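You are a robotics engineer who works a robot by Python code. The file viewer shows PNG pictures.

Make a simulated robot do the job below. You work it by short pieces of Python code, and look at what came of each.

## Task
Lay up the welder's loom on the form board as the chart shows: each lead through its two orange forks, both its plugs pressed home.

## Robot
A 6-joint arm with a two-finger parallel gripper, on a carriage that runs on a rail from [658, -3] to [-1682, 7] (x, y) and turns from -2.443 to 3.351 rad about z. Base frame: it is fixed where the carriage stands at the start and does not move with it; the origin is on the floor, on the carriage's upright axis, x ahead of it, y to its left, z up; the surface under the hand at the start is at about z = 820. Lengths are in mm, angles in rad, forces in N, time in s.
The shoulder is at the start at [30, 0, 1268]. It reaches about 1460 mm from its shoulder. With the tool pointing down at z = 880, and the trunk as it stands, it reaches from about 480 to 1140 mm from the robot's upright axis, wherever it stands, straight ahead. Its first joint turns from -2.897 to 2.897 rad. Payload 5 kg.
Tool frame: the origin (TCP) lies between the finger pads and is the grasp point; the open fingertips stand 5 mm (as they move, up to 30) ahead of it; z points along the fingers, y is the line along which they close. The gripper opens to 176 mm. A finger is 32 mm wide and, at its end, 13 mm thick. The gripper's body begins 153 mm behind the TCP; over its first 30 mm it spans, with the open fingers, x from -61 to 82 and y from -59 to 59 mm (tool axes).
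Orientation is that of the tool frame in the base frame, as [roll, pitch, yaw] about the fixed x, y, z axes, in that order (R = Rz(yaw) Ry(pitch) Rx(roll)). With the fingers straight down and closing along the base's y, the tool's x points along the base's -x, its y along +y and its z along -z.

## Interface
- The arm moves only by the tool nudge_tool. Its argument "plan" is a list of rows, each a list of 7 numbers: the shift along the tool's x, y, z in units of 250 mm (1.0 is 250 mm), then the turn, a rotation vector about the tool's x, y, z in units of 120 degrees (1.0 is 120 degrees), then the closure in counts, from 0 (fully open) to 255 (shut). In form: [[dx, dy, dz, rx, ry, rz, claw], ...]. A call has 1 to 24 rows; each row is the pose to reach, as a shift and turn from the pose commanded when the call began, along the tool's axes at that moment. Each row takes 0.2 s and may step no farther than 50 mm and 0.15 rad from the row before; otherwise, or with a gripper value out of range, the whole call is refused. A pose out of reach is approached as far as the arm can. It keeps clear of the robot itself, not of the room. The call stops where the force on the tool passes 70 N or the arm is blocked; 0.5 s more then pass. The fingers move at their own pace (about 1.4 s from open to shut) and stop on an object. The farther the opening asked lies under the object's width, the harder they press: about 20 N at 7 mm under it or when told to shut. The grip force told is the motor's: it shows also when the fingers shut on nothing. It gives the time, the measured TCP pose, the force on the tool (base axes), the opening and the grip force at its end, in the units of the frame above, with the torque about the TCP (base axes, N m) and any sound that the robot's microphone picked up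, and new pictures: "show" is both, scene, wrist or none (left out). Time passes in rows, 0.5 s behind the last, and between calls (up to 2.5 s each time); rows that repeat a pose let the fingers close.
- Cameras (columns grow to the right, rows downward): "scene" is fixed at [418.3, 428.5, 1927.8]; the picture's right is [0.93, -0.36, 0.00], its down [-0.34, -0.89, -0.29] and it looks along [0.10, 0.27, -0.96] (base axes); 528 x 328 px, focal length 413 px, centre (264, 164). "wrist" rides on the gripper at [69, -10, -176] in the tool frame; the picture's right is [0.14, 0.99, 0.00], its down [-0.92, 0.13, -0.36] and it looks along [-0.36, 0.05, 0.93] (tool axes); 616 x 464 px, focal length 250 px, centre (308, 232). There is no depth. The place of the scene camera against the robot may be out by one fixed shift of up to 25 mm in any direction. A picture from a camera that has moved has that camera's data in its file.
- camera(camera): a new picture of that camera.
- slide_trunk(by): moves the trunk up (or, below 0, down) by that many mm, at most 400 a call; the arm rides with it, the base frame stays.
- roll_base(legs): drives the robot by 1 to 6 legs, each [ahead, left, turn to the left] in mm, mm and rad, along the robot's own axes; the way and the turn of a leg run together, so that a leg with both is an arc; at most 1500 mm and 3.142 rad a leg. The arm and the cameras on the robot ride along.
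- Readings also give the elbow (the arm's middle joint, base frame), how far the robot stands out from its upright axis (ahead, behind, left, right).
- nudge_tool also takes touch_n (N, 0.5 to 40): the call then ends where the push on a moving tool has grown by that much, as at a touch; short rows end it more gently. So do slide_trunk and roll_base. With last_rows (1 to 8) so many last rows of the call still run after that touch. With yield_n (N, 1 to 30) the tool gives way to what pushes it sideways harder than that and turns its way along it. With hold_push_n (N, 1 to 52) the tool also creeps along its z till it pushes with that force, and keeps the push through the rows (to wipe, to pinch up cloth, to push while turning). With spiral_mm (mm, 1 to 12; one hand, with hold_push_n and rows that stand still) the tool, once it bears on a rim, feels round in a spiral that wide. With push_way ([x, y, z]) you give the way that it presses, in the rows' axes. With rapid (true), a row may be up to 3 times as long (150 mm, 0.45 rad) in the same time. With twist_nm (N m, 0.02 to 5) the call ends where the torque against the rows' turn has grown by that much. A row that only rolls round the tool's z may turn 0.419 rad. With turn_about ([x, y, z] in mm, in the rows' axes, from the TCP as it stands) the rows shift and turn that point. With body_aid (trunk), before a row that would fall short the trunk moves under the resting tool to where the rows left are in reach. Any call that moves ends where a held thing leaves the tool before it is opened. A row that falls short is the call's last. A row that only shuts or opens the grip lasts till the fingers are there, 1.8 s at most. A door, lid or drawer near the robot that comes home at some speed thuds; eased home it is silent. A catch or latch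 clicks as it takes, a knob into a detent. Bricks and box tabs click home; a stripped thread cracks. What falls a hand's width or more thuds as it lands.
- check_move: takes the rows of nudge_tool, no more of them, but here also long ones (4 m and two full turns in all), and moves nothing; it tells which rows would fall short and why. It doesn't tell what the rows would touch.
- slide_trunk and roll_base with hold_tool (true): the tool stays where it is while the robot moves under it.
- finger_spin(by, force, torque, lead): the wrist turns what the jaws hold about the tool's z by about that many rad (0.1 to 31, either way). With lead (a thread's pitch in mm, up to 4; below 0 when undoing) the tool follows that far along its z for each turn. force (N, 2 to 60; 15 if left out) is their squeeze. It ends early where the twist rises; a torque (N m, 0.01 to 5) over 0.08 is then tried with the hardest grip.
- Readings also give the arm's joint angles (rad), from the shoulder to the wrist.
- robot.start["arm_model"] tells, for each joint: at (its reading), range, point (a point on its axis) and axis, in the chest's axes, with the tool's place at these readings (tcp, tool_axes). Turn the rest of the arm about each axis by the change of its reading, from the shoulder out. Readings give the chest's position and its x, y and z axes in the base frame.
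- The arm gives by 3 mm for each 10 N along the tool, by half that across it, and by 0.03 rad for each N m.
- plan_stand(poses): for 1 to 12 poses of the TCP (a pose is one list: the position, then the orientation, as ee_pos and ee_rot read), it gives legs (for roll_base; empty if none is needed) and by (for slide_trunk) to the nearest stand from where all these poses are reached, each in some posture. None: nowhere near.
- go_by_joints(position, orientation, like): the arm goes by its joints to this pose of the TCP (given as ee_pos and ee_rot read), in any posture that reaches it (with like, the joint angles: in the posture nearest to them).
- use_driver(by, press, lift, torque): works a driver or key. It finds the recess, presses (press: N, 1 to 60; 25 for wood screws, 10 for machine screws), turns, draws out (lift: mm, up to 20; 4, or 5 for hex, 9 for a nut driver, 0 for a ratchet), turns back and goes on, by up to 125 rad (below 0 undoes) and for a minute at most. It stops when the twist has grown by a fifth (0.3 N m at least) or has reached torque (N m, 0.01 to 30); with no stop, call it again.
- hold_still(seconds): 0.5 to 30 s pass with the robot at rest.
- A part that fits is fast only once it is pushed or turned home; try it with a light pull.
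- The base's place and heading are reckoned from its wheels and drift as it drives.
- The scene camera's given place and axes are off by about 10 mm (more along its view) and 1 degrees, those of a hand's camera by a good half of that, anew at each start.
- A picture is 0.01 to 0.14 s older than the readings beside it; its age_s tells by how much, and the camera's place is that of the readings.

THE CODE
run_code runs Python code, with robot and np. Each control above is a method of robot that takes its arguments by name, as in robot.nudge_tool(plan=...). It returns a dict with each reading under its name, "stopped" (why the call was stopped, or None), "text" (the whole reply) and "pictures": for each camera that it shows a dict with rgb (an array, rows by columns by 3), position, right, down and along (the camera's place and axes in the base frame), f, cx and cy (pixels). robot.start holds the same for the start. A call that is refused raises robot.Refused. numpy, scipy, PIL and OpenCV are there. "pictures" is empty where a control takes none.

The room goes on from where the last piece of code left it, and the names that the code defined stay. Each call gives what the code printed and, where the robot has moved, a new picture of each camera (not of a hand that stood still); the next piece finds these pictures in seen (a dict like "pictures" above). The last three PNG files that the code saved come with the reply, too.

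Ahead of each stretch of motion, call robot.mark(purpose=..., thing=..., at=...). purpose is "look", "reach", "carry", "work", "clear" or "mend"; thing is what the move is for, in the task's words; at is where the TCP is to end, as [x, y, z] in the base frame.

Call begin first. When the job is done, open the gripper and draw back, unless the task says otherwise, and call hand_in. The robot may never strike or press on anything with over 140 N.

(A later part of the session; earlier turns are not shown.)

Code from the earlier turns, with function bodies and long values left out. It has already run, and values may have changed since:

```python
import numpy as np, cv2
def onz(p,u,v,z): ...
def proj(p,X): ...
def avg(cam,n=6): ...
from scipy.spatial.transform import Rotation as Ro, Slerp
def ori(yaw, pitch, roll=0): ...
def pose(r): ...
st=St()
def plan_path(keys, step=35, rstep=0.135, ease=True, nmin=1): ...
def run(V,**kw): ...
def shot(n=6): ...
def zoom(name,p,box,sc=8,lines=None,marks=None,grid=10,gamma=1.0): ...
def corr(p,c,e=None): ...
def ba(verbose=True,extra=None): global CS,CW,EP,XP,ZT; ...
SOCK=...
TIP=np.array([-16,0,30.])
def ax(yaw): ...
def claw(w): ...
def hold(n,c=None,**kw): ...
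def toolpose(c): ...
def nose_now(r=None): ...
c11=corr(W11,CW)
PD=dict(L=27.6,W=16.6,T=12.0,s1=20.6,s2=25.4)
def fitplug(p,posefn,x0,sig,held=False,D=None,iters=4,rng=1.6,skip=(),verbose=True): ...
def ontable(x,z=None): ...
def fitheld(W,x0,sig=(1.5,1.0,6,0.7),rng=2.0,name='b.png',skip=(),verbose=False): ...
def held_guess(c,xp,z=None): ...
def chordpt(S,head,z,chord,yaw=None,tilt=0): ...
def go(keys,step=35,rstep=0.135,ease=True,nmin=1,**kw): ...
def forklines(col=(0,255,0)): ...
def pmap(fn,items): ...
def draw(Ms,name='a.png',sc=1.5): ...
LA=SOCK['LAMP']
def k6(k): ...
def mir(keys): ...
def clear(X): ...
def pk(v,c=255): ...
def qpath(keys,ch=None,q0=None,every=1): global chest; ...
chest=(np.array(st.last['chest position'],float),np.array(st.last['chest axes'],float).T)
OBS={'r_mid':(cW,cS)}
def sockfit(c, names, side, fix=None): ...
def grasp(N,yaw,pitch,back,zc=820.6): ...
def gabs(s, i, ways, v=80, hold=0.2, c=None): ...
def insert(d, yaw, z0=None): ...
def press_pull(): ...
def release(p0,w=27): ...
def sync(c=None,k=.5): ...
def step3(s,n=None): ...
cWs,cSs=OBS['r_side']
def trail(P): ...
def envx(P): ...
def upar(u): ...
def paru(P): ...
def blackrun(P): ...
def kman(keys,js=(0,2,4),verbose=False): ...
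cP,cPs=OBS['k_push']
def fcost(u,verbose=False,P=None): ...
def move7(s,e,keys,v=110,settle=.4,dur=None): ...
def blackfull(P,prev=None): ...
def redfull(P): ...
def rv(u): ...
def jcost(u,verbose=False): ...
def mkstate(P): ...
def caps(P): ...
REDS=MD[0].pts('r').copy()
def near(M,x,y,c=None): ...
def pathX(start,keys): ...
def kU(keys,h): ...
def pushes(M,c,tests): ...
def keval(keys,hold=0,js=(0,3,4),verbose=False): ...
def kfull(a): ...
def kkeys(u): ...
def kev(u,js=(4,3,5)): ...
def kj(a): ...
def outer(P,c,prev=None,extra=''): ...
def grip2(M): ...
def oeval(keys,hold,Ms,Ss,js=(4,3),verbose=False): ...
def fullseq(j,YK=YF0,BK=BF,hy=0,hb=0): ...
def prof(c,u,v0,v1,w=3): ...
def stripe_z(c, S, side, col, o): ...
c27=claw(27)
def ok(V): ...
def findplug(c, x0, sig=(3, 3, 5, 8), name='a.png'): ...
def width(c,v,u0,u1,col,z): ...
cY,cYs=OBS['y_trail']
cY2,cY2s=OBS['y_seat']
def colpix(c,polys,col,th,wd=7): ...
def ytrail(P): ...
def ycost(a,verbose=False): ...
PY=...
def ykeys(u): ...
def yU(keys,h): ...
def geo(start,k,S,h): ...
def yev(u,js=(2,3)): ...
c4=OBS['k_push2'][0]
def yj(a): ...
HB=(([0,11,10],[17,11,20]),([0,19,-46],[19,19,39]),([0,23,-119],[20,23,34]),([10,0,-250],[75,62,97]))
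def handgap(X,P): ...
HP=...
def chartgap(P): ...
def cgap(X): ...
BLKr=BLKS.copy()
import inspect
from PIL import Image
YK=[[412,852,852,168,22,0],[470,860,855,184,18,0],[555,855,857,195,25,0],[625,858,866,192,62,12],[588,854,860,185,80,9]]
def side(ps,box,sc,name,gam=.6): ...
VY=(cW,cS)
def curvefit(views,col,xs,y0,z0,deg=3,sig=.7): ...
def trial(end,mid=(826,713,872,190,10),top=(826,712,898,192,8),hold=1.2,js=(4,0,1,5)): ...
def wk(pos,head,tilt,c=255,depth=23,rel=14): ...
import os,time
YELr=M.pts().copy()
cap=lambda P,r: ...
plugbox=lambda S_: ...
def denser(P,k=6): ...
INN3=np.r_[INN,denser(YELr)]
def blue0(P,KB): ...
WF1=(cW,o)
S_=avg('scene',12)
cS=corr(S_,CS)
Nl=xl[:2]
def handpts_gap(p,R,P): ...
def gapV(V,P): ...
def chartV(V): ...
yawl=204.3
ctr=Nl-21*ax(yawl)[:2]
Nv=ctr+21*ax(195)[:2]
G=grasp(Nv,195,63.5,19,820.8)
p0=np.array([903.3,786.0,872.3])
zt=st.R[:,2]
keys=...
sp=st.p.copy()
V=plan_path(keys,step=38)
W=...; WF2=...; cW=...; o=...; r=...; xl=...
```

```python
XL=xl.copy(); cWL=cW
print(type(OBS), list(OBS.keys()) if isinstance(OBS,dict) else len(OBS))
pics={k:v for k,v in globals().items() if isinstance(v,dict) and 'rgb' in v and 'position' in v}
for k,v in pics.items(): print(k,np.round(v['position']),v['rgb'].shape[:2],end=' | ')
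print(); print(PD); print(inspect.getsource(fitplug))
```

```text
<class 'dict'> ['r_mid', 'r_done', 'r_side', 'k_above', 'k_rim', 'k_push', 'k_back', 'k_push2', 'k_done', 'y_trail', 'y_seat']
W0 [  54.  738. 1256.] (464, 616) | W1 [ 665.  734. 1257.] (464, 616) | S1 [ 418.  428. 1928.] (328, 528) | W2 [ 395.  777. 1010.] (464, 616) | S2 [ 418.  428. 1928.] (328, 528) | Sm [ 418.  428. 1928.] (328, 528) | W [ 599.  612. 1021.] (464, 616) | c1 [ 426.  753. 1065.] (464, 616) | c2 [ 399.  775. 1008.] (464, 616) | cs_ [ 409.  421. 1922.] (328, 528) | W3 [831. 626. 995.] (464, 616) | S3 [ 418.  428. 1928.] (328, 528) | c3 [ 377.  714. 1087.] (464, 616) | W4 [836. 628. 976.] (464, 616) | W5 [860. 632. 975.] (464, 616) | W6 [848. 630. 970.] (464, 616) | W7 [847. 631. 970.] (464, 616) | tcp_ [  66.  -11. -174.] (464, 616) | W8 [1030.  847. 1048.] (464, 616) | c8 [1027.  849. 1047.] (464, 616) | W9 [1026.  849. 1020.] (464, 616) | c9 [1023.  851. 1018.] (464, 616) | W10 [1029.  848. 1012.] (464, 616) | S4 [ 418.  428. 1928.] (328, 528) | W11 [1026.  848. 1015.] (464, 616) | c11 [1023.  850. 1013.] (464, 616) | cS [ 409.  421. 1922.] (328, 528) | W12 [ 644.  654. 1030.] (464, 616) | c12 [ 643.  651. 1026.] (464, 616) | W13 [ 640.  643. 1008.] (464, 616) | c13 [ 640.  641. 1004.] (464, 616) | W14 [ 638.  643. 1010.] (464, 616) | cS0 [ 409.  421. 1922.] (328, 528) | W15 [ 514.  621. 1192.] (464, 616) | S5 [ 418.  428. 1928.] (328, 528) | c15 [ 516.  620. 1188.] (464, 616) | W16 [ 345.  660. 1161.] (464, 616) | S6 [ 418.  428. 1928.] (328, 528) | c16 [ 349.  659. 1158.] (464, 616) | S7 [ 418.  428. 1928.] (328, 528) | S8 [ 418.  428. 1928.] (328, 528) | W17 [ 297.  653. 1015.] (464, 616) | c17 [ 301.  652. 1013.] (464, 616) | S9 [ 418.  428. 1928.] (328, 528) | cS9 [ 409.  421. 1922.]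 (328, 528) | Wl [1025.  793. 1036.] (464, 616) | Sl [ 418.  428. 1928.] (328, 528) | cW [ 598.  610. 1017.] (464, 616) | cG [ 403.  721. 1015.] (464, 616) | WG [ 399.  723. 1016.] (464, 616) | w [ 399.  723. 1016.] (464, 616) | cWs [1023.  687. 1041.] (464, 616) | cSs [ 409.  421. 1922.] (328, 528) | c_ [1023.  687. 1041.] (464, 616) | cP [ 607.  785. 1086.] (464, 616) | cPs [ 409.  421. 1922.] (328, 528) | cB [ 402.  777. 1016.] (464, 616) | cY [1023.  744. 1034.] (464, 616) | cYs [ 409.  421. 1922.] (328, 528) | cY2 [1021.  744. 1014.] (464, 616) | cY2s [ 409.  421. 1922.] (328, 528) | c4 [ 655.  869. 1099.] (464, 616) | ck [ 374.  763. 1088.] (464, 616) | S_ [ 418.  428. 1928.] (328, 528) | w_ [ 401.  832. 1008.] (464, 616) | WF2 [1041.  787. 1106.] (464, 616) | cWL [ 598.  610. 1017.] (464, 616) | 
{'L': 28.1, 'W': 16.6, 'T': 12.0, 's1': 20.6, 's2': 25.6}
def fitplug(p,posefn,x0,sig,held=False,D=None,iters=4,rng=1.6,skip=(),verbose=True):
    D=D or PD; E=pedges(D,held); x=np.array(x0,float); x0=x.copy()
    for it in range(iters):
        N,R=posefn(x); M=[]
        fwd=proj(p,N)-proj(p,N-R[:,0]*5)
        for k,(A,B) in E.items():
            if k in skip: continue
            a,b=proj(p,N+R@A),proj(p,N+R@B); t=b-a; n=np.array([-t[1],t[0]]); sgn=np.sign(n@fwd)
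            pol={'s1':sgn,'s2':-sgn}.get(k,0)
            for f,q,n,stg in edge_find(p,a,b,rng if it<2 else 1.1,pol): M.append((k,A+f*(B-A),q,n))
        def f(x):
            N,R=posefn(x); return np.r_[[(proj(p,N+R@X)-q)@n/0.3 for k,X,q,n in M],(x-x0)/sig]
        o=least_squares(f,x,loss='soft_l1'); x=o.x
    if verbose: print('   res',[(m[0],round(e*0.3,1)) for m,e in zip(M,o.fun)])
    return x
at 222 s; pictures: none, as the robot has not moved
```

```python
for k in ('c11','cWs','cY','cY2'):
    c=globals()[k]; names=[n for n in ('FAN','LAMP','SWITCH','SHUNT')]; o=sockfit(c,names,1,fix=(11.7,13.6))
    print(k,o[0][:2],[(n,stripe_z(c,SOCK[n],1,cc,o[0])) for n,cc in(('FAN','r'),('LAMP','b'),('SWITCH','y'),('SHUNT','k'))])
for k,v in OBS.items(): print(k,type(v),[np.round(x['position']) for x in v if isinstance(x,dict) and 'position' in x] if isinstance(v,(list,tuple)) else '')
def tile(views,S,name,half=22,sc=9,z=848,gam=.7):
    ims=[]
    for c in views:
        u,v=np.round(proj(c,[*S,z])).astype(int); zoom('/tmp/t.png',c,(u-half,v-half,u+half,v+half),sc,gamma=gam); ims.append(Image.open('/tmp/t.png').copy())
    nx=min(4,len(ims)); ny=-(-len(ims)//nx); w_=ims[0].width; o=Image.new('RGB',(nx*w_,ny*w_))
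    for i,m in enumerate(ims): o.paste(m,((i%nx)*w_,(i//nx)*w_))
    o.save(name)
tile([c11,cWs,cY,cY2,WF1[0],WF2,cP,c4],SOCK['FAN'],'a.png')
tile([cWs,cY,cY2,WF1[0],WF2,cP,c4,VY[0]],SOCK['SHUNT'],'b.png')
tile([cY2,WF1[0],WF2,VY[0]],SOCK['SWITCH'],'c.png')
```

```text
c11 [-0.36  0.54] [('FAN', np.float64(832.3)), ('LAMP', np.float64(827.5)), ('SWITCH', np.float64(824.9)), ('SHUNT', np.float64(824.9))]
cWs [-3.51  0.82] [('FAN', np.float64(836.4)), ('LAMP', np.float64(824.9)), ('SWITCH', np.float64(829.5)), ('SHUNT', np.float64(827.7))]
cY [-1.1   0.56] [('FAN', np.float64(835.9)), ('LAMP', np.float64(829.6)), ('SWITCH', np.float64(827.9)), ('SHUNT', np.float64(835.4))]
cY2 [-1.96  0.18] [('FAN', np.float64(835.9)), ('LAMP', np.float64(827.5)), ('SWITCH', np.float64(833.3)), ('SHUNT', np.float64(835.1))]
r_mid <class 'tuple'> [array([ 426.,  753., 1065.]), array([ 409.,  421., 1922.])]
r_done <class 'tuple'> [array([ 377.,  714., 1087.])]
r_side <class 'tuple'> [array([1023.,  687., 1041.]), array([ 409.,  421., 1922.])]
k_above <class 'tuple'> [array([ 401.,  775., 1016.])]
k_rim <class 'tuple'> [array([ 399.,  775., 1008.])]
k_push <class 'tuple'> [array([ 607.,  785., 1086.]), array([ 409.,  421., 1922.])]
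k_back <class 'tuple'> [array([ 402.,  777., 1016.])]
k_push2 <class 'tuple'> [array([ 655.,  869., 1099.]), array([ 409.,  421., 1922.])]
k_done <class 'tuple'> [array([ 374.,  763., 1088.])]
y_trail <class 'tuple'> [array([1023.,  744., 1034.]), array([ 409.,  421., 1922.])]
y_seat <class 'tuple'> [array([1021.,  744., 1014.]), array([ 409.,  421., 1922.])]
at 222 s; pictures: b.png, t.png, c.png
```

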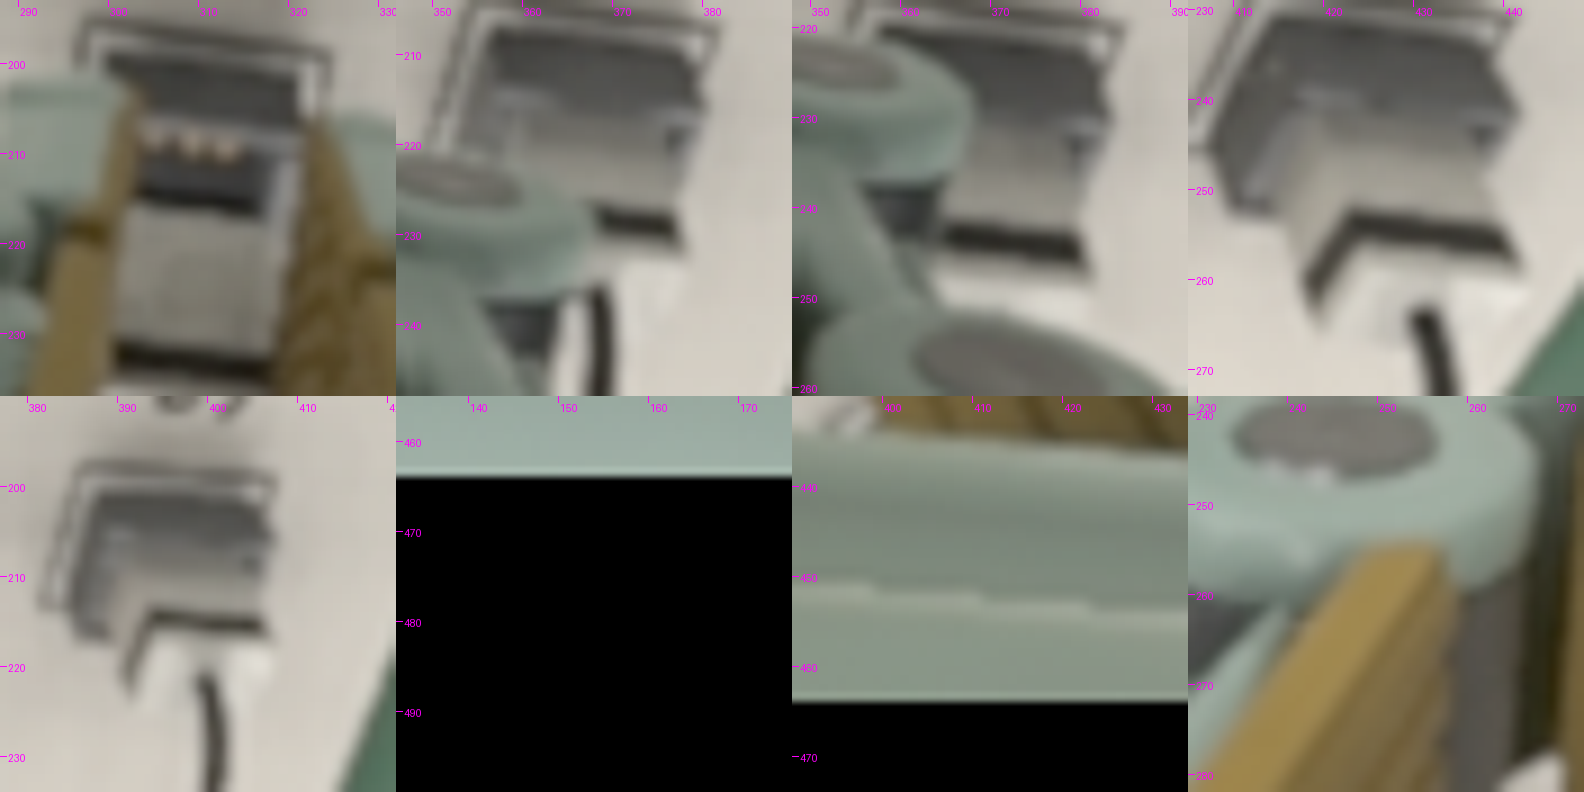

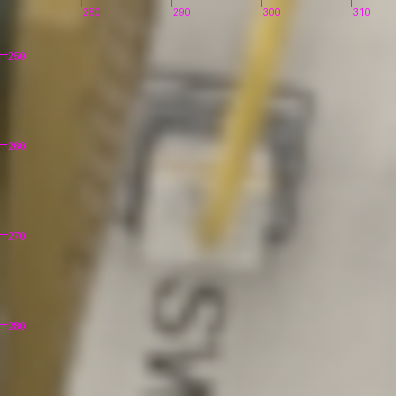

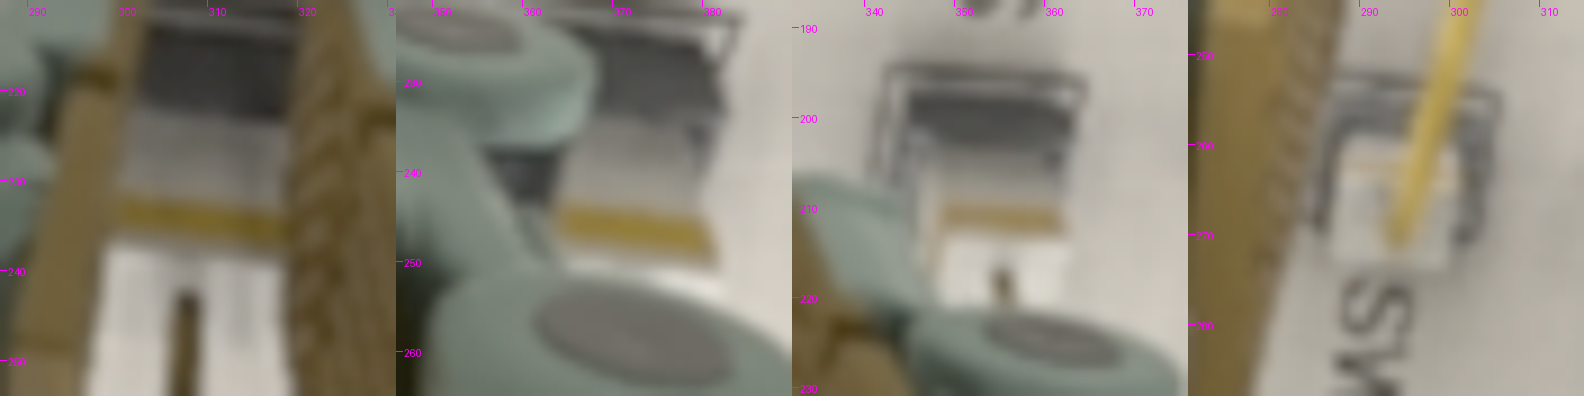

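```python
sync(cWL)
ctr=XL[:2]-23*ax(XL[2])[:2]; Nv=ctr+23*ax(195.5)[:2]
G=grasp(Nv,195.5,63.5,18.5,820.6); print(G,handpts_gap(G,ori(195.5,63.5),INN3))
r=go([(G+[2,.5,10],195.5,63.5,claw(28)),(G,195.5,63.5,claw(27))],step=14,touch_n=4)
W=shot(); cW=corr(W,CW); p,R=toolpose(cW); print('tip corner',p+R@TIP, pose(st.last)[0]+pose(st.last)[1]@TIP)
xl=findplug(cW,XL[:3],name='a.png'); print(R.T@(ontable(xl)[0]-p))
```

```text
sync [-0.1  1.3 -2.7] [-0.15  0.1   0.15]
[461.07061162 586.09300725 848.30488418] 9.234154012246734
t 224.3 pos [462.0, 586.6, 848.6] F [-0.1, 0.5, 0.3] T [0.01, 0.0, 0.03] w 27.7 gf 0.1 stop None
   > joints allow a turn about the tool's z of: [2.967, -2.967]
   err [0.9 0.5 0.3] [ 0.04 -0.   -0.25] q [-1.408, 1.33, 0.0, 1.831, 1.143, 1.1, -0.021]
tip corner [443.39807253 583.01808145 820.1057413 ] [442.98755874 581.43693754 820.88953513]
[427.1 573.5 201.8   0.1]
[-4.68623191 -4.85586637 44.7221146 ]
at 224 s; pictures: scene, wrist, a.png
```

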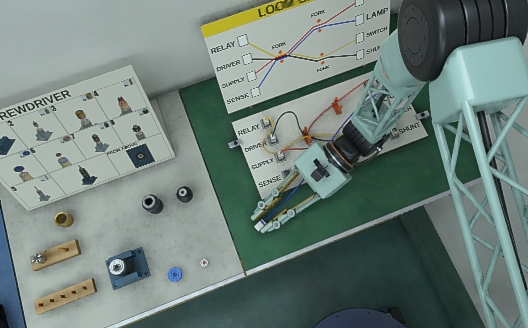

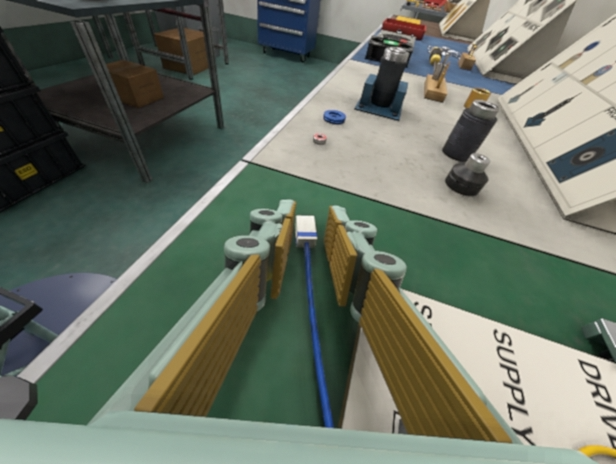

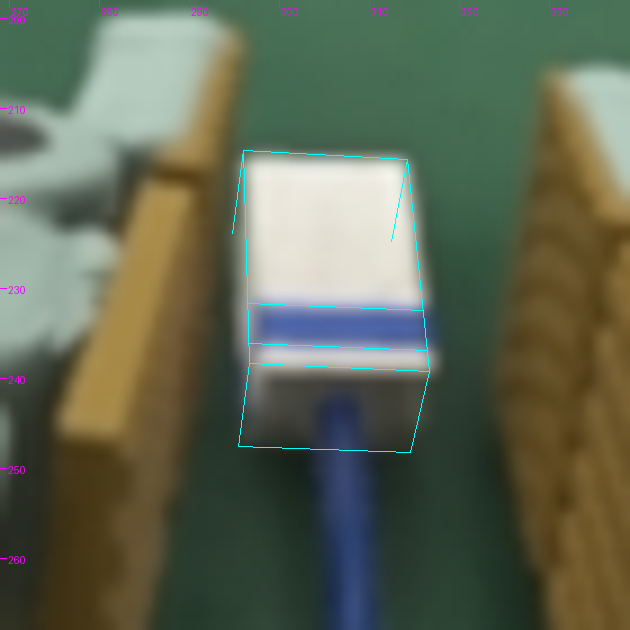

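```python
r=hold(2,255)
W=shot(); cW=corr(W,CW); xl=findplug(cW,[427,575,196],name=None); g=held_guess(cW,xl); print(np.round(g,1)); H=fitheld(W,g,sig=(2,1.0,5,.7))
```

```text
t 225.3 pos [462.0, 586.5, 848.6] F [0.5, -0.2, -0.5] T [0.03, 0.03, -0.01] w 15.9 gf 19.6 stop None
   > mean force: [-0.01, -0.23, 0.05]
   > joints allow a turn about the tool's z of: [2.967, -2.967]
   err [0.9 0.4 0.3] [ 0.09  0.01 -0.35] q [-1.408, 1.33, 0.0, 1.831, 1.143, 1.1, -0.023]
[425.2 577.9 196.3   0.7]
[-4.5 45.2 26.   0. ]
held [-4.8 45.6 25.7  0. ]
at 225 s; pictures: scene, wrist, b.png
```

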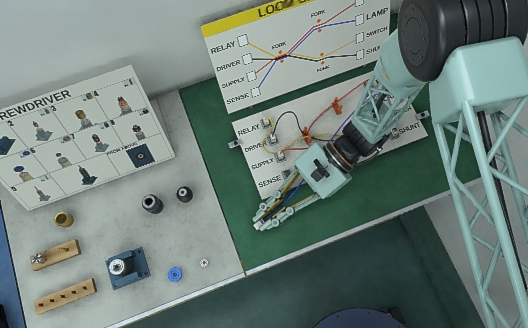

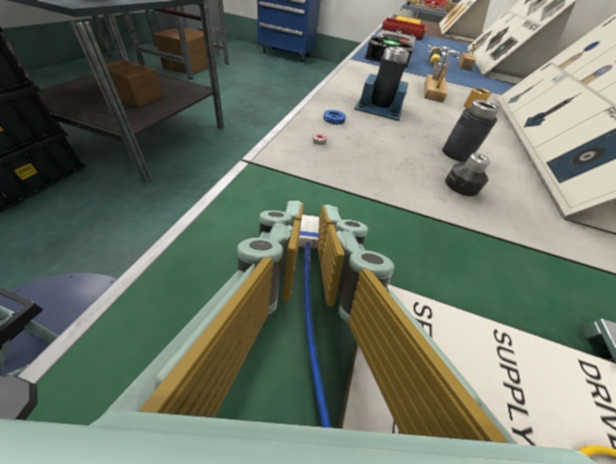

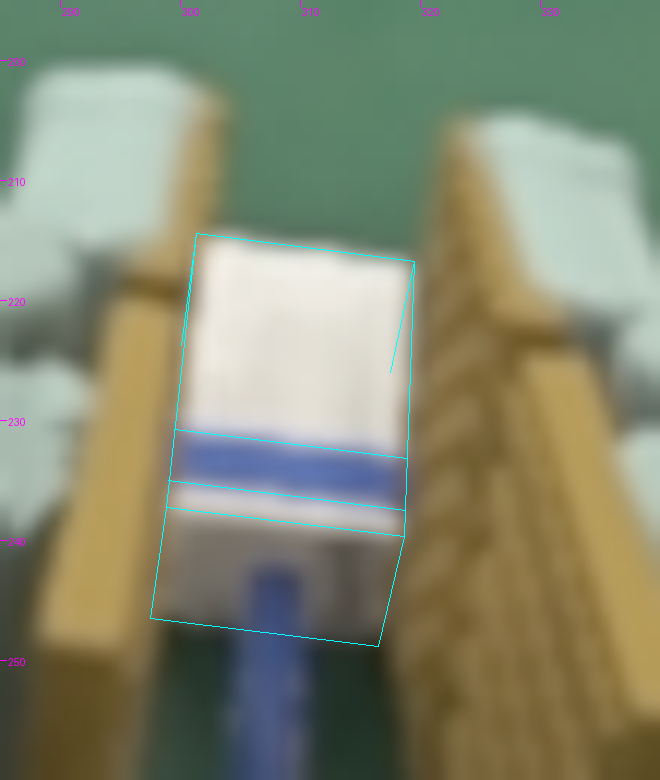

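```python
Nt=np.array([-4.2,0,44.6]); ANG=26.0
S=LA; L=516; h0,h1=203,186.6; hm=(h0+h1)/2; n0=st.p+st.R@Nt; print(n0,LA)
K1=[[n0[0],n0[1],858,195.5,6],chordpt(S,h0,935,L-26,h0-3,22),chordpt(S,h0-3,1010,L-15,h0-4,32),chordpt(S,hm-4,1032,L-12,hm-4,42),chordpt(S,h1,1000,L-11,h1,52),chordpt(S,h1,912,L-13,h1,60)]
BT=chordpt(LA,h1,839,514,h1,20); K2=[chordpt(S,h1,862,L-10,h1,36),BT]
print(np.round(K1,1),np.round(K2,1))
BK0=mir(YK)
for nm,s,k in [('K1',[*n0,195.5,0],K1),('K2',K1[-1],K2),('BK',BT,BK0+[[562.3,678.5,851,180,90]])]:
    X,T=pathX(s,k); print(nm,'handgap',handgap(X,INN3),'clear',clear(X))
q=qpath([pk(k) for k in K1+K2+BK0+[[562.3,678.5,851,180,90]]],every=1)
def blue1(j):
    M=blue0(PY[j],[[960,534,850,-3,1],[935,555,918,-1,12],[912,640,962,0,42],[886,760,935,0,78],[*LA,880,0,90],[*LA,853,0,90]]); M.grabB(); b=M.plugB()
    M.move(1,[[*n0[:2],824,195.5,0]],dur=.6,settle=.5); M.move(1,K1,dur=3.3,settle=2.); a=M.line(); M.move(1,K2,dur=1.1,settle=2.); print(j,a,M.line(),M.all()); return M
MB={j:blue1(j) for j in (4,0,1,3,5)}; SB={j:M.state() for j,M in MB.items()}
```

```text
[424.41406898 575.92724828 824.6457374 ] (881.6, 785.1)
[[ 424.4  575.9  858.   195.5    6. ]
 [ 411.6  587.1  924.5  200.    22. ]
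 [ 410.3  614.   995.2  199.    32. ]
 [ 396.2  692.5 1013.3  190.8   42. ]
 [ 382.8  727.4  977.9  186.6   52. ]
 [ 370.8  726.   887.8  186.6   60. ]] [[356.5 724.3 845.5 186.6  36. ]
 [345.3 723.  829.4 186.6  20. ]]
K1 handgap 9.234154012246705 clear -0.8542626044992403
K2 handgap 43.951193457459624 clear 5.212138374006372
BK handgap 12.477341644606613 clear 4.28528026216577
[[ 460.    586.    865.    196.     61.      0.     -1.42    1.28    1.87    1.15    1.06   -0.02    0.  ]
 [ 456.    586.    899.    196.     55.      0.     -1.45    1.19    1.95    1.16    0.97    0.01    0.  ]
 [ 445.    590.    930.    198.     48.      0.     -1.51    1.09    1.99    1.13    0.87    0.08    0.  ]
 [ 436.    597.    962.    200.     42.      0.     -1.56    1.      2.02    1.08    0.78    0.17    0.  ]
 [ 433.    604.    996.    200.     38.      0.     -1.59    0.92    2.04    1.04    0.73    0.26    0.  ]
 [ 431.    615.   1028.    199.     34.      0.     -1.62    0.85    2.04    0.97    0.69    0.37    0.  ]
 [ 424.    642.   1046.    197.     29.      0.     -1.66    0.81    2.01    0.9     0.64    0.54    0.  ]
 [ 416.    674.   1054.    193.     25.      0.     -1.69    0.8     1.96    0.84    0.6     0.7     0.  ]
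 [ 404.    705.   1053.    190.     20.      0.     -1.74    0.8     1.91    0.71    0.54    0.93    0.  ]
 [ 391.    726.   1030.    187.     13.      0.     -1.8     0.84    1.86    0.52    0.48    1.2     0.  ]
 [ 381.    728.    998.    187.      9.      0.     -1.85    0.88    1.84    0.37    0.42    1.38    0.  ]
 [ 374.    727.    964.    187.      6.      0.     -1.88    0.92    1.83    0.26    0.39    1.52    0.  ]
 [ 370.    726.    930.    187.      4.      0.     -1.9     0.97    1.81    0.2     0.35    1.58    0.  ]
 [ 371.    726.    909.    187.     11.      0.     -1.84    1.      1.82    0.6     0.34    1.16    0.  ]
 [ 373.    726.    899.    187.     19.      0.     -1.79    1.03    1.83    0.92    0.41    0.79    0.  ]
 [ 374.    726.    890.    187.     26.      0.     -1.73    1.07    1.82    1.12    0.51    0.55    0.  ]
 [ 373.    726.    878.    187.     34.      0.     -1.68    1.11    1.8     1.23    0.63    0.39    0.  ]
 [ 373.    726.    868.    187.     41.      0.     -1.64    1.17    1.77    1.29    0.75    0.3     0.  ]
 [ 387.    711.    872.    188.     43.      0.     -1.61    1.17    1.79    1.27    0.8     0.26    0.  ]
 [ 411.    689.    882.    191.     43.      0.     -1.58    1.15    1.83    1.22    0.79    0.23    0.  ]
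 [ 439.    670.    888.    192.     42.      0.     -1.55    1.13    1.87    1.18    0.78    0.2     0.  ]
 [ 466.    660.    888.    186.     44.      0.     -1.49    1.13    1.93    1.3     0.78    0.11    0.  ]
 [ 488.    656.    889.    179.     46.      0.     -1.44    1.13    2.      1.44    0.8     0.02    0.  ]
 [ 521.    655.    890.    172.     45.      0.     -1.39    1.13    2.04    1.54    0.79   -0.04    0.  ]
 [ 555.    655.    892.    167.     43.      0.     -1.35    1.1     2.08    1.61    0.74   -0.07    0.  ]
 [ 585.    655.    896.    165.     37.     -0.     -1.35    1.06    2.11    1.64    0.65   -0.05    0.  ]
 [ 599.    654.    900.    165.     30.     -3.     -1.38    1.02    2.15    1.76    0.53   -0.13    0.  ]
 [ 608.    653.    903.    166.     23.     -6.     -1.43    0.98    2.19    1.97    0.42   -0.3     0.  ]
 [ 615.    652.    907.    167.     16.     -9.     -1.48    0.96    2.22    2.29    0.34   -0.57    0.  ]
 [ 619.    651.    909.    168.      9.    -11.     -1.54    0.94    2.24    2.72    0.28   -0.95    0.  ]
 [ 620.    650.    910.    168.      1.    -12.     -1.61    0.93    2.23    3.25    0.23   -1.44    0.  ]
 [ 606.    652.    908.    170.     -6.    -11.     -1.7     0.94    2.19    3.94    0.22   -2.07    0.  ]
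 [ 580.    656.    903.    172.    -13.    -10.     -1.8     0.96    2.13    4.57    0.28   -2.66    0.  ]
 [ 560.    663.    898.    174.    -20.     -7.     -1.87    1.      2.05    4.98    0.38   -3.06    0.  ]
 [ 545.    673.    892.    178.    -24.     -3.     -1.91    1.03    1.95    5.27    0.49   -3.38    0.  ]
 [ 539.    678.    889.    180.    -26.      0.     -1.92    1.05    1.9     5.37    0.55   -3.5     0.  ]]
4 [[772.0, 878.0]][[758.0, 859.0]] T0.2 [[772.0, 869.0]][[757.0, 846.0]] T0.9 b:920/846[620, 753, 842]
0 [[772.0, 891.0]][[758.0, 873.0]] T0.2 [[773.0, 872.0]][[759.0, 848.0]] T1.6 b:920/848[620, 755, 843]
1 [[772.0, 887.0]][[758.0, 867.0]] T0.2 [[772.0, 872.0]][[758.0, 847.0]] T1.1 b:920/847[620, 755, 842]
3 [[774.0, 902.0]][[760.0, 887.0]] T0.6 [[774.0, 876.0]][[760.0, 852.0]] T2.8 b:920/852[620, 756, 847]
5 [[772.0, 887.0]][[758.0, 868.0]] T0.2 [[772.0, 872.0]][[758.0, 847.0]] T1.2 b:920/847[620, 755, 842]
at 225 s; pictures: none, as the robot has not moved
```

```python
am=robot.start['arm_model']
print([(j['range']) for j in am['joints']] if isinstance(am,dict) and 'joints' in am else am)
print(chest if not hasattr(chest,'shape') else chest.round(1))
def qs(keys,dz,q0=None):
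    global chest
    c0=chest; ch=np.array(chest,float).copy() if not isinstance(chest,(tuple,list)) else chest
    import io,contextlib
    b=io.StringIO()
    with contextlib.redirect_stdout(b): qpath(keys,ch=ch+np.array([0,0,dz]),q0=q0)
    A=np.array([[float(t) for t in l.replace('[','').replace(']','').split()] for l in b.getvalue().strip().split('\n')]); return A
allk=[pk(k) for k in K1+K2+BK0+[[562.3,678.5,851,180,90],[562.3,678.5,833,180,90]]]
for dz in (-150,-220,-300):
    A=qs(allk,dz); print(dz); print(A[[0,5,9,12,17,22,25,27,28,29,30,31,32,33,34,-1]])
```

```text
{'at': [-1.44583, 0.65014, 0.0, 1.83364, 0.0, 0.65747, 1.44548], 'range': [[-2.86234, 2.86234], [-1.46608, 2.05949], [0.0, 0.0], [0.03491, 2.56563], [-2.86234, 2.86234], [-2.00713, 2.00713], [-3.00197, 3.00197]], 'point': [[30.0, 0.0, -178.0], [30.0, 0.0, 0.0], [44.7, 117.0, 155.1], [83.5, 425.7, 489.9], [99.4, 552.3, 398.3], [123.8, 746.4, 145.2], [123.8, 746.4, 75.2]], 'axis': [[0.0, 0.0, -1.0], [-0.9922, 0.1246, 0.0], [0.0, 0.0, 0.0], [-0.9922, 0.1246, 0.0], [0.0762, 0.6067, -0.7913], [-0.9922, 0.1247, 0.0001], [0.0, 0.0004, -1.0]], 'slides': [False, False, False, False, False, False, False], 'tcp': [123.8, 746.5, -187.8], 'tool_axes': [[-1.0, -0.0002, 0.0], [-0.0002, 1.0, 0.0004], [0.0, 0.0004, -1.0]]}
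(array([ 603.4,   -1.4, 1357.1]), array([[ 1.    ,  0.0099,  0.    ],
       [-0.0099,  1.    ,  0.0001],
       [ 0.    , -0.0001,  1.    ]]))
Traceback (most recent call last):
  File "code240", line 13, in <module>
    A=qs(allk,dz); print(dz); print(A[[0,5,9,12,17,22,25,27,28,29,30,31,32,33,34,-1]])
  File "code240", line 9, in qs
    with contextlib.redirect_stdout(b): qpath(keys,ch=ch+np.array([0,0,dz]),q0=q0)
                                                      ~~^~~~~~~~~~~~~~~~~~~
ValueError: setting an array element with a sequence. The requested array has an inhomogeneous shape after 2 dimensions. The detected shape was (2, 3) + inhomogeneous part.
at 225 s; pictures: none, as the robot has not moved
```

```python
import io,contextlib
def qs(keys,dz,q0=None,dx=0):
    b=io.StringIO()
    with contextlib.redirect_stdout(b): qpath(keys,ch=(chest[0]+np.array([dx,0,dz]),chest[1]),q0=q0)
    return np.array([[float(t) for t in l.replace('[','').replace(']','').split()] for l in b.getvalue().strip().split('\n')])
for dz in (-150,-230,-310):
    A=qs(allk,dz); print(dz); print(A[[0,5,9,12,17,22,25,27,28,29,30,31,32,33,34,-1]])
```

```text
-150
[[ 460.    586.    866.    196.     61.      0.     -1.42    1.05    2.      1.1     1.11    0.09    0.  ]
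 [ 430.    616.   1030.    199.     33.      0.     -1.63    0.63    2.03    0.78    0.84    0.64    0.  ]
 [ 389.    728.   1026.    187.     13.      0.     -1.81    0.66    1.82    0.36    0.67    1.4     0.  ]
 [ 370.    726.    924.    187.      5.      0.     -1.89    0.78    1.83    0.17    0.52    1.62    0.  ]
 [ 373.    726.    865.    187.     43.      0.     -1.63    0.97    1.85    1.18    0.83    0.45    0.  ]
 [ 498.    655.    889.    176.     46.      0.     -1.42    0.89    2.1     1.34    0.83    0.2     0.  ]
 [ 592.    655.    897.    165.     34.     -1.     -1.36    0.8     2.18    1.4     0.6     0.27    0.  ]
 [ 611.    653.    905.    166.     20.     -7.     -1.45    0.71    2.24    1.51    0.33    0.22    0.  ]
 [ 617.    651.    908.    167.     13.    -10.     -1.51    0.69    2.26    1.64    0.19    0.13    0.  ]
 [ 620.    651.    909.    168.      6.    -12.     -1.58    0.68    2.26    1.92    0.05   -0.13    0.  ]
 [ 616.    651.    909.    169.     -2.    -12.     -1.65    0.68    2.24    1.88   -0.09   -0.06    0.  ]
 [ 594.    654.    906.    171.    -10.    -11.     -1.75    0.7     2.2     2.05   -0.25   -0.19    0.  ]
 [ 569.    659.    901.    173.    -17.     -9.     -1.84    0.74    2.13    2.17   -0.4    -0.28    0.  ]
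 [ 552.    668.    897.    176.    -22.     -5.     -1.89    0.78    2.04    2.32   -0.54   -0.46    0.  ]
 [ 539.    678.    889.    180.    -26.      0.     -1.92    0.83    1.94    2.41   -0.67   -0.58    0.  ]
 [ 539.    678.    871.    180.    -26.      0.     -1.92    0.86    1.94    2.39   -0.65   -0.55    0.  ]]
-230
[[ 460.    586.    866.    196.     61.      0.     -1.42    0.93    2.04    1.06    1.15    0.18    0.  ]
 [ 430.    616.   1030.    199.     33.      0.     -1.63    0.53    1.99    0.71    0.94    0.76    0.  ]
 [ 389.    728.   1026.    187.     13.      0.     -1.81    0.57    1.77    0.31    0.79    1.47    0.  ]
 [ 370.    726.    924.    187.      5.      0.     -1.89    0.69    1.8     0.14    0.64    1.65    0.  ]
 [ 373.    726.    865.    187.     43.      0.     -1.63    0.86    1.86    1.11    0.87    0.57    0.  ]
 [ 498.    655.    889.    176.     46.      0.     -1.42    0.77    2.11    1.24    0.86    0.35    0.  ]
 [ 592.    655.    897.    165.     34.     -1.     -1.36    0.67    2.18    1.22    0.64    0.48    0.  ]
 [ 611.    653.    905.    166.     20.     -7.     -1.45    0.58    2.22    1.12    0.37    0.63    0.  ]
 [ 617.    651.    908.    167.     13.    -10.     -1.51    0.56    2.24    0.96    0.24    0.82    0.  ]
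 [ 620.    651.    909.    168.      6.    -12.     -1.58    0.54    2.24    0.37    0.14    1.43    0.  ]
 [ 616.    651.    909.    169.     -2.    -12.     -1.65    0.55    2.22   -0.46    0.2     2.27    0.  ]
 [ 594.    654.    906.    171.    -10.    -11.     -1.75    0.58    2.18   -0.71    0.34    2.56    0.  ]
 [ 569.    659.    901.    173.    -17.     -9.     -1.84    0.62    2.11   -0.76    0.48    2.62    0.  ]
 [ 552.    668.    897.    176.    -22.     -5.     -1.89    0.67    2.03   -0.69    0.63    2.53    0.  ]
 [ 539.    678.    889.    180.    -26.      0.     -1.92    0.72    1.94   -0.65    0.75    2.45    0.  ]
 [ 539.    678.    871.    180.    -26.      0.     -1.92    0.75    1.94   -0.67    0.73    2.47    0.  ]]
-310
[[ 460.    586.    866.    196.     61.      0.     -1.42    0.8     2.05    1.02    1.2     0.28    0.  ]
 [ 430.    616.   1030.    199.     33.      0.     -1.63    0.44    1.93    0.65    1.06    0.87    0.  ]
 [ 389.    728.   1026.    187.     13.      0.     -1.81    0.5     1.7     0.27    0.93    1.52    0.  ]
 [ 370.    726.    924.    187.      5.      0.     -1.89    0.6     1.76    0.12    0.77    1.68    0.  ]
 [ 373.    726.    865.    187.     43.      0.     -1.63    0.75    1.86    1.03    0.92    0.69    0.  ]
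 [ 498.    655.    889.    176.     46.      0.     -1.42    0.65    2.1     1.14    0.91    0.5     0.  ]
 [ 592.    655.    897.    165.     34.     -1.     -1.36    0.55    2.15    1.05    0.7     0.7     0.  ]
 [ 611.    653.    905.    166.     20.     -7.     -1.45    0.46    2.19    0.82    0.46    0.96    0.  ]
 [ 617.    651.    908.    167.     13.    -10.     -1.51    0.44    2.2     0.58    0.35    1.21    0.  ]
 [ 620.    651.    909.    168.      6.    -12.     -1.58    0.42    2.2     0.17    0.3     1.63    0.  ]
 [ 616.    651.    909.    169.     -2.    -12.     -1.65    0.43    2.18   -0.26    0.35    2.06    0.  ]
 [ 594.    654.    906.    171.    -10.    -11.     -1.75    0.46    2.14   -0.5     0.46    2.33    0.  ]
 [ 569.    659.    901.    173.    -17.     -9.     -1.84    0.51    2.08   -0.6     0.6     2.44    0.  ]
 [ 552.    668.    897.    176.    -22.     -5.     -1.89    0.56    1.99   -0.59    0.74    2.4     0.  ]
 [ 539.    678.    889.    180.    -26.      0.     -1.92    0.62    1.91   -0.58    0.86    2.35    0.  ]
 [ 539.    678.    871.    180.    -26.      0.     -1.92    0.64    1.92   -0.59    0.83    2.37    0.  ]]
at 225 s; pictures: none, as the robot has not moved
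```

```python
SE_=(562.3,678.5)
def bj(a):
    K_,s,j=a; g=np.random.default_rng(s); k=(np.array([k6(x) for x in K_])+(g.normal(size=(len(K_),6))*[3,3,2,4,3,3] if s else 0)).tolist(); M=MB[j]; M.restore(SB[j])
    Z=M.move(1,k+[[*SE_,852,180,90]],v=120*(g.uniform(.8,1.2) if s else 1),settle=2.); Z=np.r_[Z,M.move(1,[[*SE_,831,180,90]],dur=1,settle=2.5)]; a=f'{M.z("f1"):.0f}({Z[:,1].max():.0f})z{M.peak()[2]}'
    p=M.gpos(2); gabs(M,2,[[p[0],p[1]+2,max(p[2],895),182,6],[826,803,897,166,7],[828,802,868,167,14],[831,797,850,168,21]],v=90,hold=2.5); M.wait(1.5)
    return a+' -> '+M.all(), M.pts().copy()
t=time.time(); res=pmap(bj,[(BK0,s,j) for s in (0,1) for j in (4,0,1,3,5)]); print(time.time()-t)
for a,P in res: print(a)
draw([dict(r=REDS,k=BLKr,y=YELr,b=P) for a,P in (res[0],res[3],res[6])],sc=.95)
```

```text
14.106122970581055
854(855)z895 -> b:840/851[566, 683, 895]
854(855)z900 -> b:839/851[541, 707, 900]
854(855)z898 -> b:842/852[560, 684, 894]
851(855)z911 -> b:848/850[548, 747, 924]
854(855)z897 -> b:839/852[553, 689, 892]
854(855)z894 -> b:840/851[567, 685, 894]
854(855)z900 -> b:839/851[542, 707, 899]
854(855)z897 -> b:842/852[562, 683, 894]
851(855)z913 -> b:848/850[548, 747, 924]
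854(855)z897 -> b:838/852[553, 688, 893]
at 225 s; pictures: a.png
```

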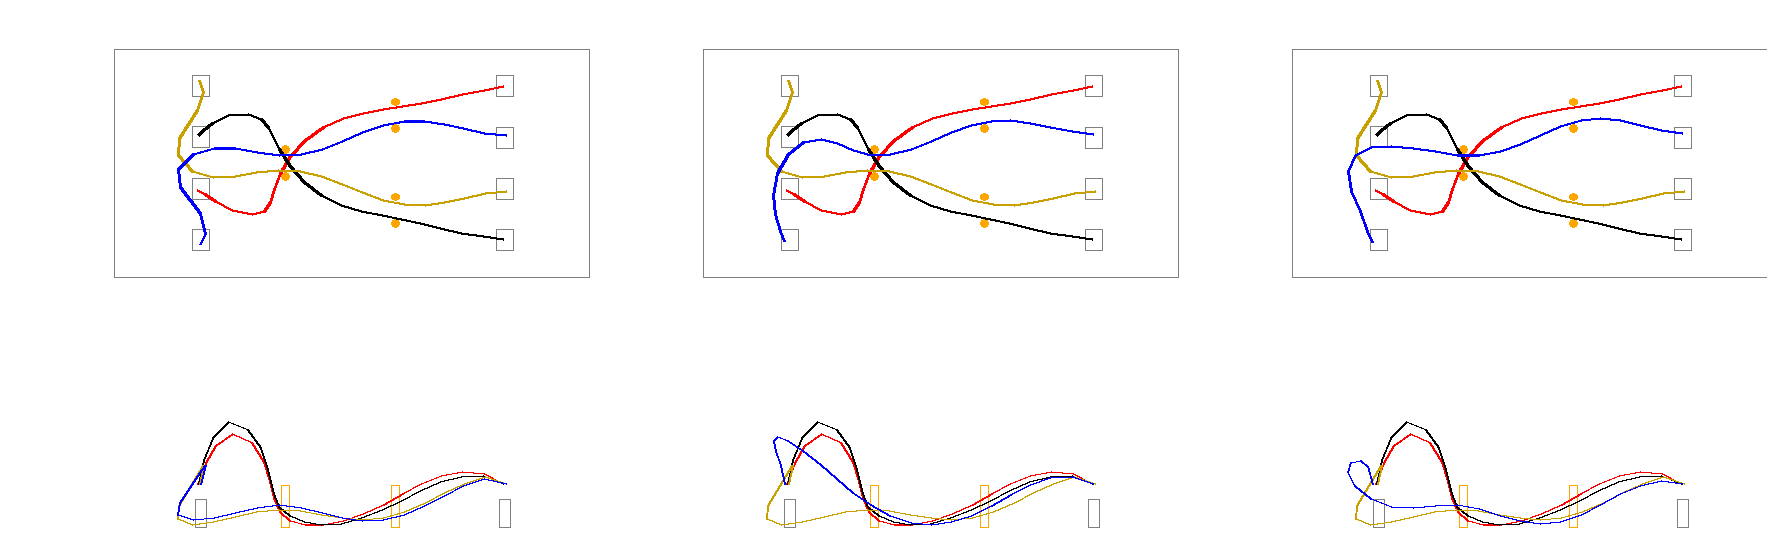

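```python
robot.mark(purpose='carry',thing='blue lead, over the first orange fork',at=list(np.round(pk(K1[-1])[0],1)))
r=go([pk(k) for k in K1[:2]],step=30)
r=robot.slide_trunk(by=-280,hold_tool=True); st.last=r; print(r['text'])
p,R=pose(r); print('err',(p-st.p).round(1),np.degrees(Ro.from_matrix(R@st.R.T).as_rotvec()).round(2))
chest=(np.array(r['chest position']),chest[1])
```

```text
t 226.9 pos [437.8, 595.9, 960.2] F [0.6, 0.1, 0.5] T [0.01, 0.06, 0.0] w 15.9 gf 19.9 stop None
   > joints allow a turn about the tool's z of: [2.793, -3.142]
   err [ 1.1 -0.3 -0.3] [ 0.08 -0.03 -0.43] q [-1.562, 1.002, 0.0, 2.016, 1.091, 0.782, 0.161]
time_s: 229.8
ee_pos: [437.4, 596.9, 961.7]
ee_rot: [-3.14, -0.734, -2.795]
force: [-0.5, -0.3, 0.6]
wrist_torque: [0.03, 0.02, -0.02]
width: 15.9
grip_force: 19.6
joint angles: [-1.562, 0.77, 0.0, 2.051, 0.932, 0.89, 0.391]
elbow: [643.3, 481.8, 1642.2]
out of reach, approached as far as the arm can: row 1
trunk travel left (down, up): [-173.0, 177.0]
robot x, y, heading: [599.1, -5.1, -0.015]
stands out: [285.0, 2517.0, 746.0, 247.0]
chest position: [603.5, -2.8, 1205.8]
chest axes: [[1.0, -0.01, 0.0], [0.01, 1.0, 0.0001], [0.0, -0.0001, 1.0]]
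err [0.7 0.7 1.2] [-0.08  0.03 -0.08]
at 230 s; pictures: scene, wrist
```

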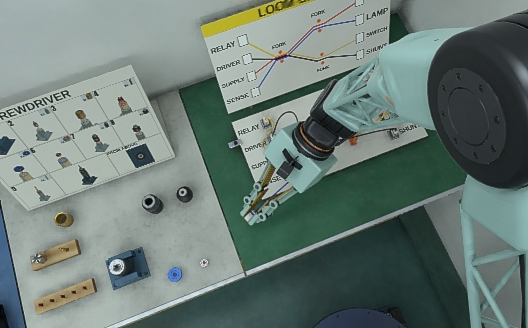

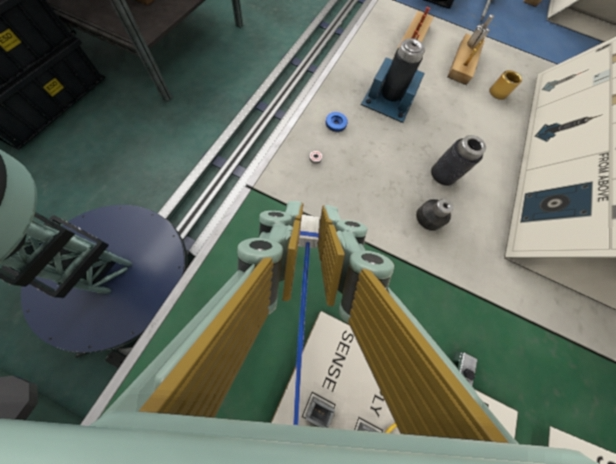

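```python
print(BK0)
VAR={'A':[[412,665,852,192,22,0],[470,655,855,176,18,0],[555,655,857,165,25,0],[625,648,866,168,62,0],[588,654,860,175,80,0]],
     'B':[[412,665,852,192,22,0],[470,655,855,176,18,0],[555,654,857,165,25,0],[622,645,866,165,60,2],[588,652,860,173,80,2]]}
for nm,K_ in VAR.items():
    kk=K_+[[*SE_,852,180,90]]; X,T=pathX(BT,kk); print(nm,'handgap',handgap(X,INN3),'clear',clear(X))
    A=qs([pk(k) for k in K1[2:]+K2+kk],0); print(A[-14:])
    res=pmap(bj,[(K_,s,j) for s in (0,2) for j in (4,0,1,3,5)])
    for a,P in res: print('   ',a)
```

```text
[[412, 665, 852, 192, 22, np.float64(-0.0)], [470, 657, 855, 176, 18, np.float64(-0.0)], [555, 662, 857, 165, 25, np.float64(-0.0)], [625, 659, 866, 168, 62, np.float64(-12.0)], [588, 663, 860, 175, 80, np.float64(-9.0)]]
A handgap 14.347552359659588 clear 4.28528026216577
[[472.   658.   889.   184.    44.     0.    -1.48   0.9    2.03   1.19   0.84   0.29   0.  ]
 [496.   653.   889.   177.    46.     0.    -1.42   0.89   2.1    1.33   0.83   0.21   0.  ]
 [529.   651.   890.   171.    45.     0.    -1.38   0.87   2.14   1.4    0.79   0.17   0.  ]
 [563.   649.   893.   166.    42.     0.    -1.34   0.85   2.18   1.44   0.73   0.18   0.  ]
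 [590.   649.   897.   165.    35.     0.    -1.35   0.8    2.18   1.37   0.63   0.28   0.  ]
 [604.   649.   901.   165.    28.     0.    -1.39   0.76   2.17   1.23   0.51   0.45   0.  ]
 [612.   649.   905.   166.    20.     0.    -1.44   0.73   2.15   1.02   0.41   0.7    0.  ]
 [619.   649.   909.   167.    13.     0.    -1.49   0.71   2.14   0.7    0.34   1.05   0.  ]
 [622.   649.   910.   168.     5.     0.    -1.55   0.7    2.12   0.28   0.32   1.49   0.  ]
 [618.   649.   910.   169.    -2.     0.    -1.62   0.71   2.1   -0.11   0.35   1.91   0.  ]
 [596.   651.   907.   172.    -9.     0.    -1.72   0.73   2.07  -0.38   0.42   2.21   0.  ]
 [572.   655.   902.   175.   -16.     0.    -1.81   0.76   2.03  -0.56   0.51   2.4    0.  ]
 [550.   669.   895.   178.   -23.     0.    -1.88   0.8    1.98  -0.68   0.62   2.52   0.  ]
 [539.   678.   890.   180.   -26.     0.    -1.92   0.83   1.94  -0.73   0.67   2.56   0.  ]]
    854(855)z895 -> b:840/851[566, 683, 895]
    854(855)z900 -> b:840/850[543, 752, 914]
    855(855)z895 -> b:842/852[560, 685, 894]
    852(855)z913 -> b:849/850[549, 746, 926]
    854(855)z897 -> b:838/851[544, 711, 893]
    854(854)z902 -> b:841/852[569, 704, 896]
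    853(855)z900 -> b:839/851[533, 728, 902]
    854(855)z900 -> b:842/852[553, 707, 896]
    850(855)z917 -> b:920/850[548, 751, 921]
    854(854)z897 -> b:838/851[543, 711, 893]
B handgap 14.630359742639246 clear 4.28528026216577
[[474.   658.   889.   183.    45.     0.    -1.47   0.9    2.03   1.21   0.83   0.28   0.  ]
 [500.   653.   889.   176.    46.     0.    -1.42   0.89   2.1    1.34   0.83   0.2    0.  ]
 [534.   650.   891.   170.    44.     0.    -1.37   0.87   2.15   1.41   0.79   0.17   0.  ]
 [568.   648.   893.   166.    41.     0.    -1.34   0.84   2.18   1.44   0.72   0.18   0.  ]
 [593.   647.   898.   165.    34.     0.    -1.35   0.79   2.18   1.35   0.61   0.31   0.  ]
 [605.   647.   902.   165.    26.     1.    -1.39   0.75   2.16   1.19   0.5    0.51   0.  ]
 [614.   647.   906.   165.    19.     1.    -1.44   0.73   2.14   0.94   0.41   0.8    0.  ]
 [619.   647.   909.   165.    11.     2.    -1.5    0.71   2.12   0.59   0.36   1.19   0.  ]
 [621.   647.   911.   165.     4.     2.    -1.56   0.71   2.09   0.2    0.37   1.62   0.  ]
 [611.   648.   909.   167.    -3.     2.    -1.64   0.72   2.06  -0.12   0.41   1.97   0.  ]
 [591.   651.   906.   170.   -10.     2.    -1.73   0.74   2.03  -0.34   0.48   2.2    0.  ]
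 [570.   656.   901.   174.   -17.     2.    -1.81   0.77   2.    -0.5    0.57   2.36   0.  ]
 [550.   669.   894.   178.   -23.     1.    -1.88   0.81   1.96  -0.66   0.64   2.5    0.  ]
 [539.   678.   890.   180.   -26.    -0.    -1.92   0.83   1.94  -0.73   0.67   2.56   0.  ]]
    854(855)z895 -> b:840/851[566, 682, 895]
    854(855)z899 -> b:841/850[544, 752, 915]
    855(855)z895 -> b:842/852[559, 685, 894]
    852(855)z914 -> b:849/850[550, 746, 926]
    854(855)z897 -> b:838/851[543, 711, 893]
    854(854)z902 -> b:841/852[569, 704, 896]
    854(854)z899 -> b:840/850[543, 753, 914]
    854(855)z900 -> b:842/852[552, 707, 896]
    850(855)z916 -> b:920/850[548, 751, 921]
    854(854)z897 -> b:838/851[543, 711, 893]
at 230 s; pictures: none, as the robot has not moved
```

```python
r=go([pk(k) for k in K1[2:]],step=36)
W=shot(); cW=corr(W,CW); S_=avg('scene'); cS=corr(S_,CS)
x=fitheld(W,[Nt[0],Nt[2],ANG,0],name=None); print(nose_now())
zoom('a.png',cW,(200,250,420,464),6,lines=forklines(),gamma=.8)
zoom('b.png',cS,(190,50,460,250),5,gamma=.9)
```

```text
would fall short: row 2, 3, 4, 5, 6, 7, 8, 9, 10 (row 2: the arm would meet the robot's body; short by 37.0 mm and 0.07 rad; the last pose is in reach with the trunk moved by 50.0 mm; with body_aid the robot looks for a place from which the rows are in reach)
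Traceback (most recent call last):
  File "code245", line 1, in <module>
    r=go([pk(k) for k in K1[2:]],step=36)
  File "code44", line 12, in go
    if not ok(V): raise RuntimeError('not in reach')
                  ^^^^^^^^^^^^^^^^^^^^^^^^^^^^^^^^^^
RuntimeError: not in reach
at 230 s; pictures: scene, wrist
```

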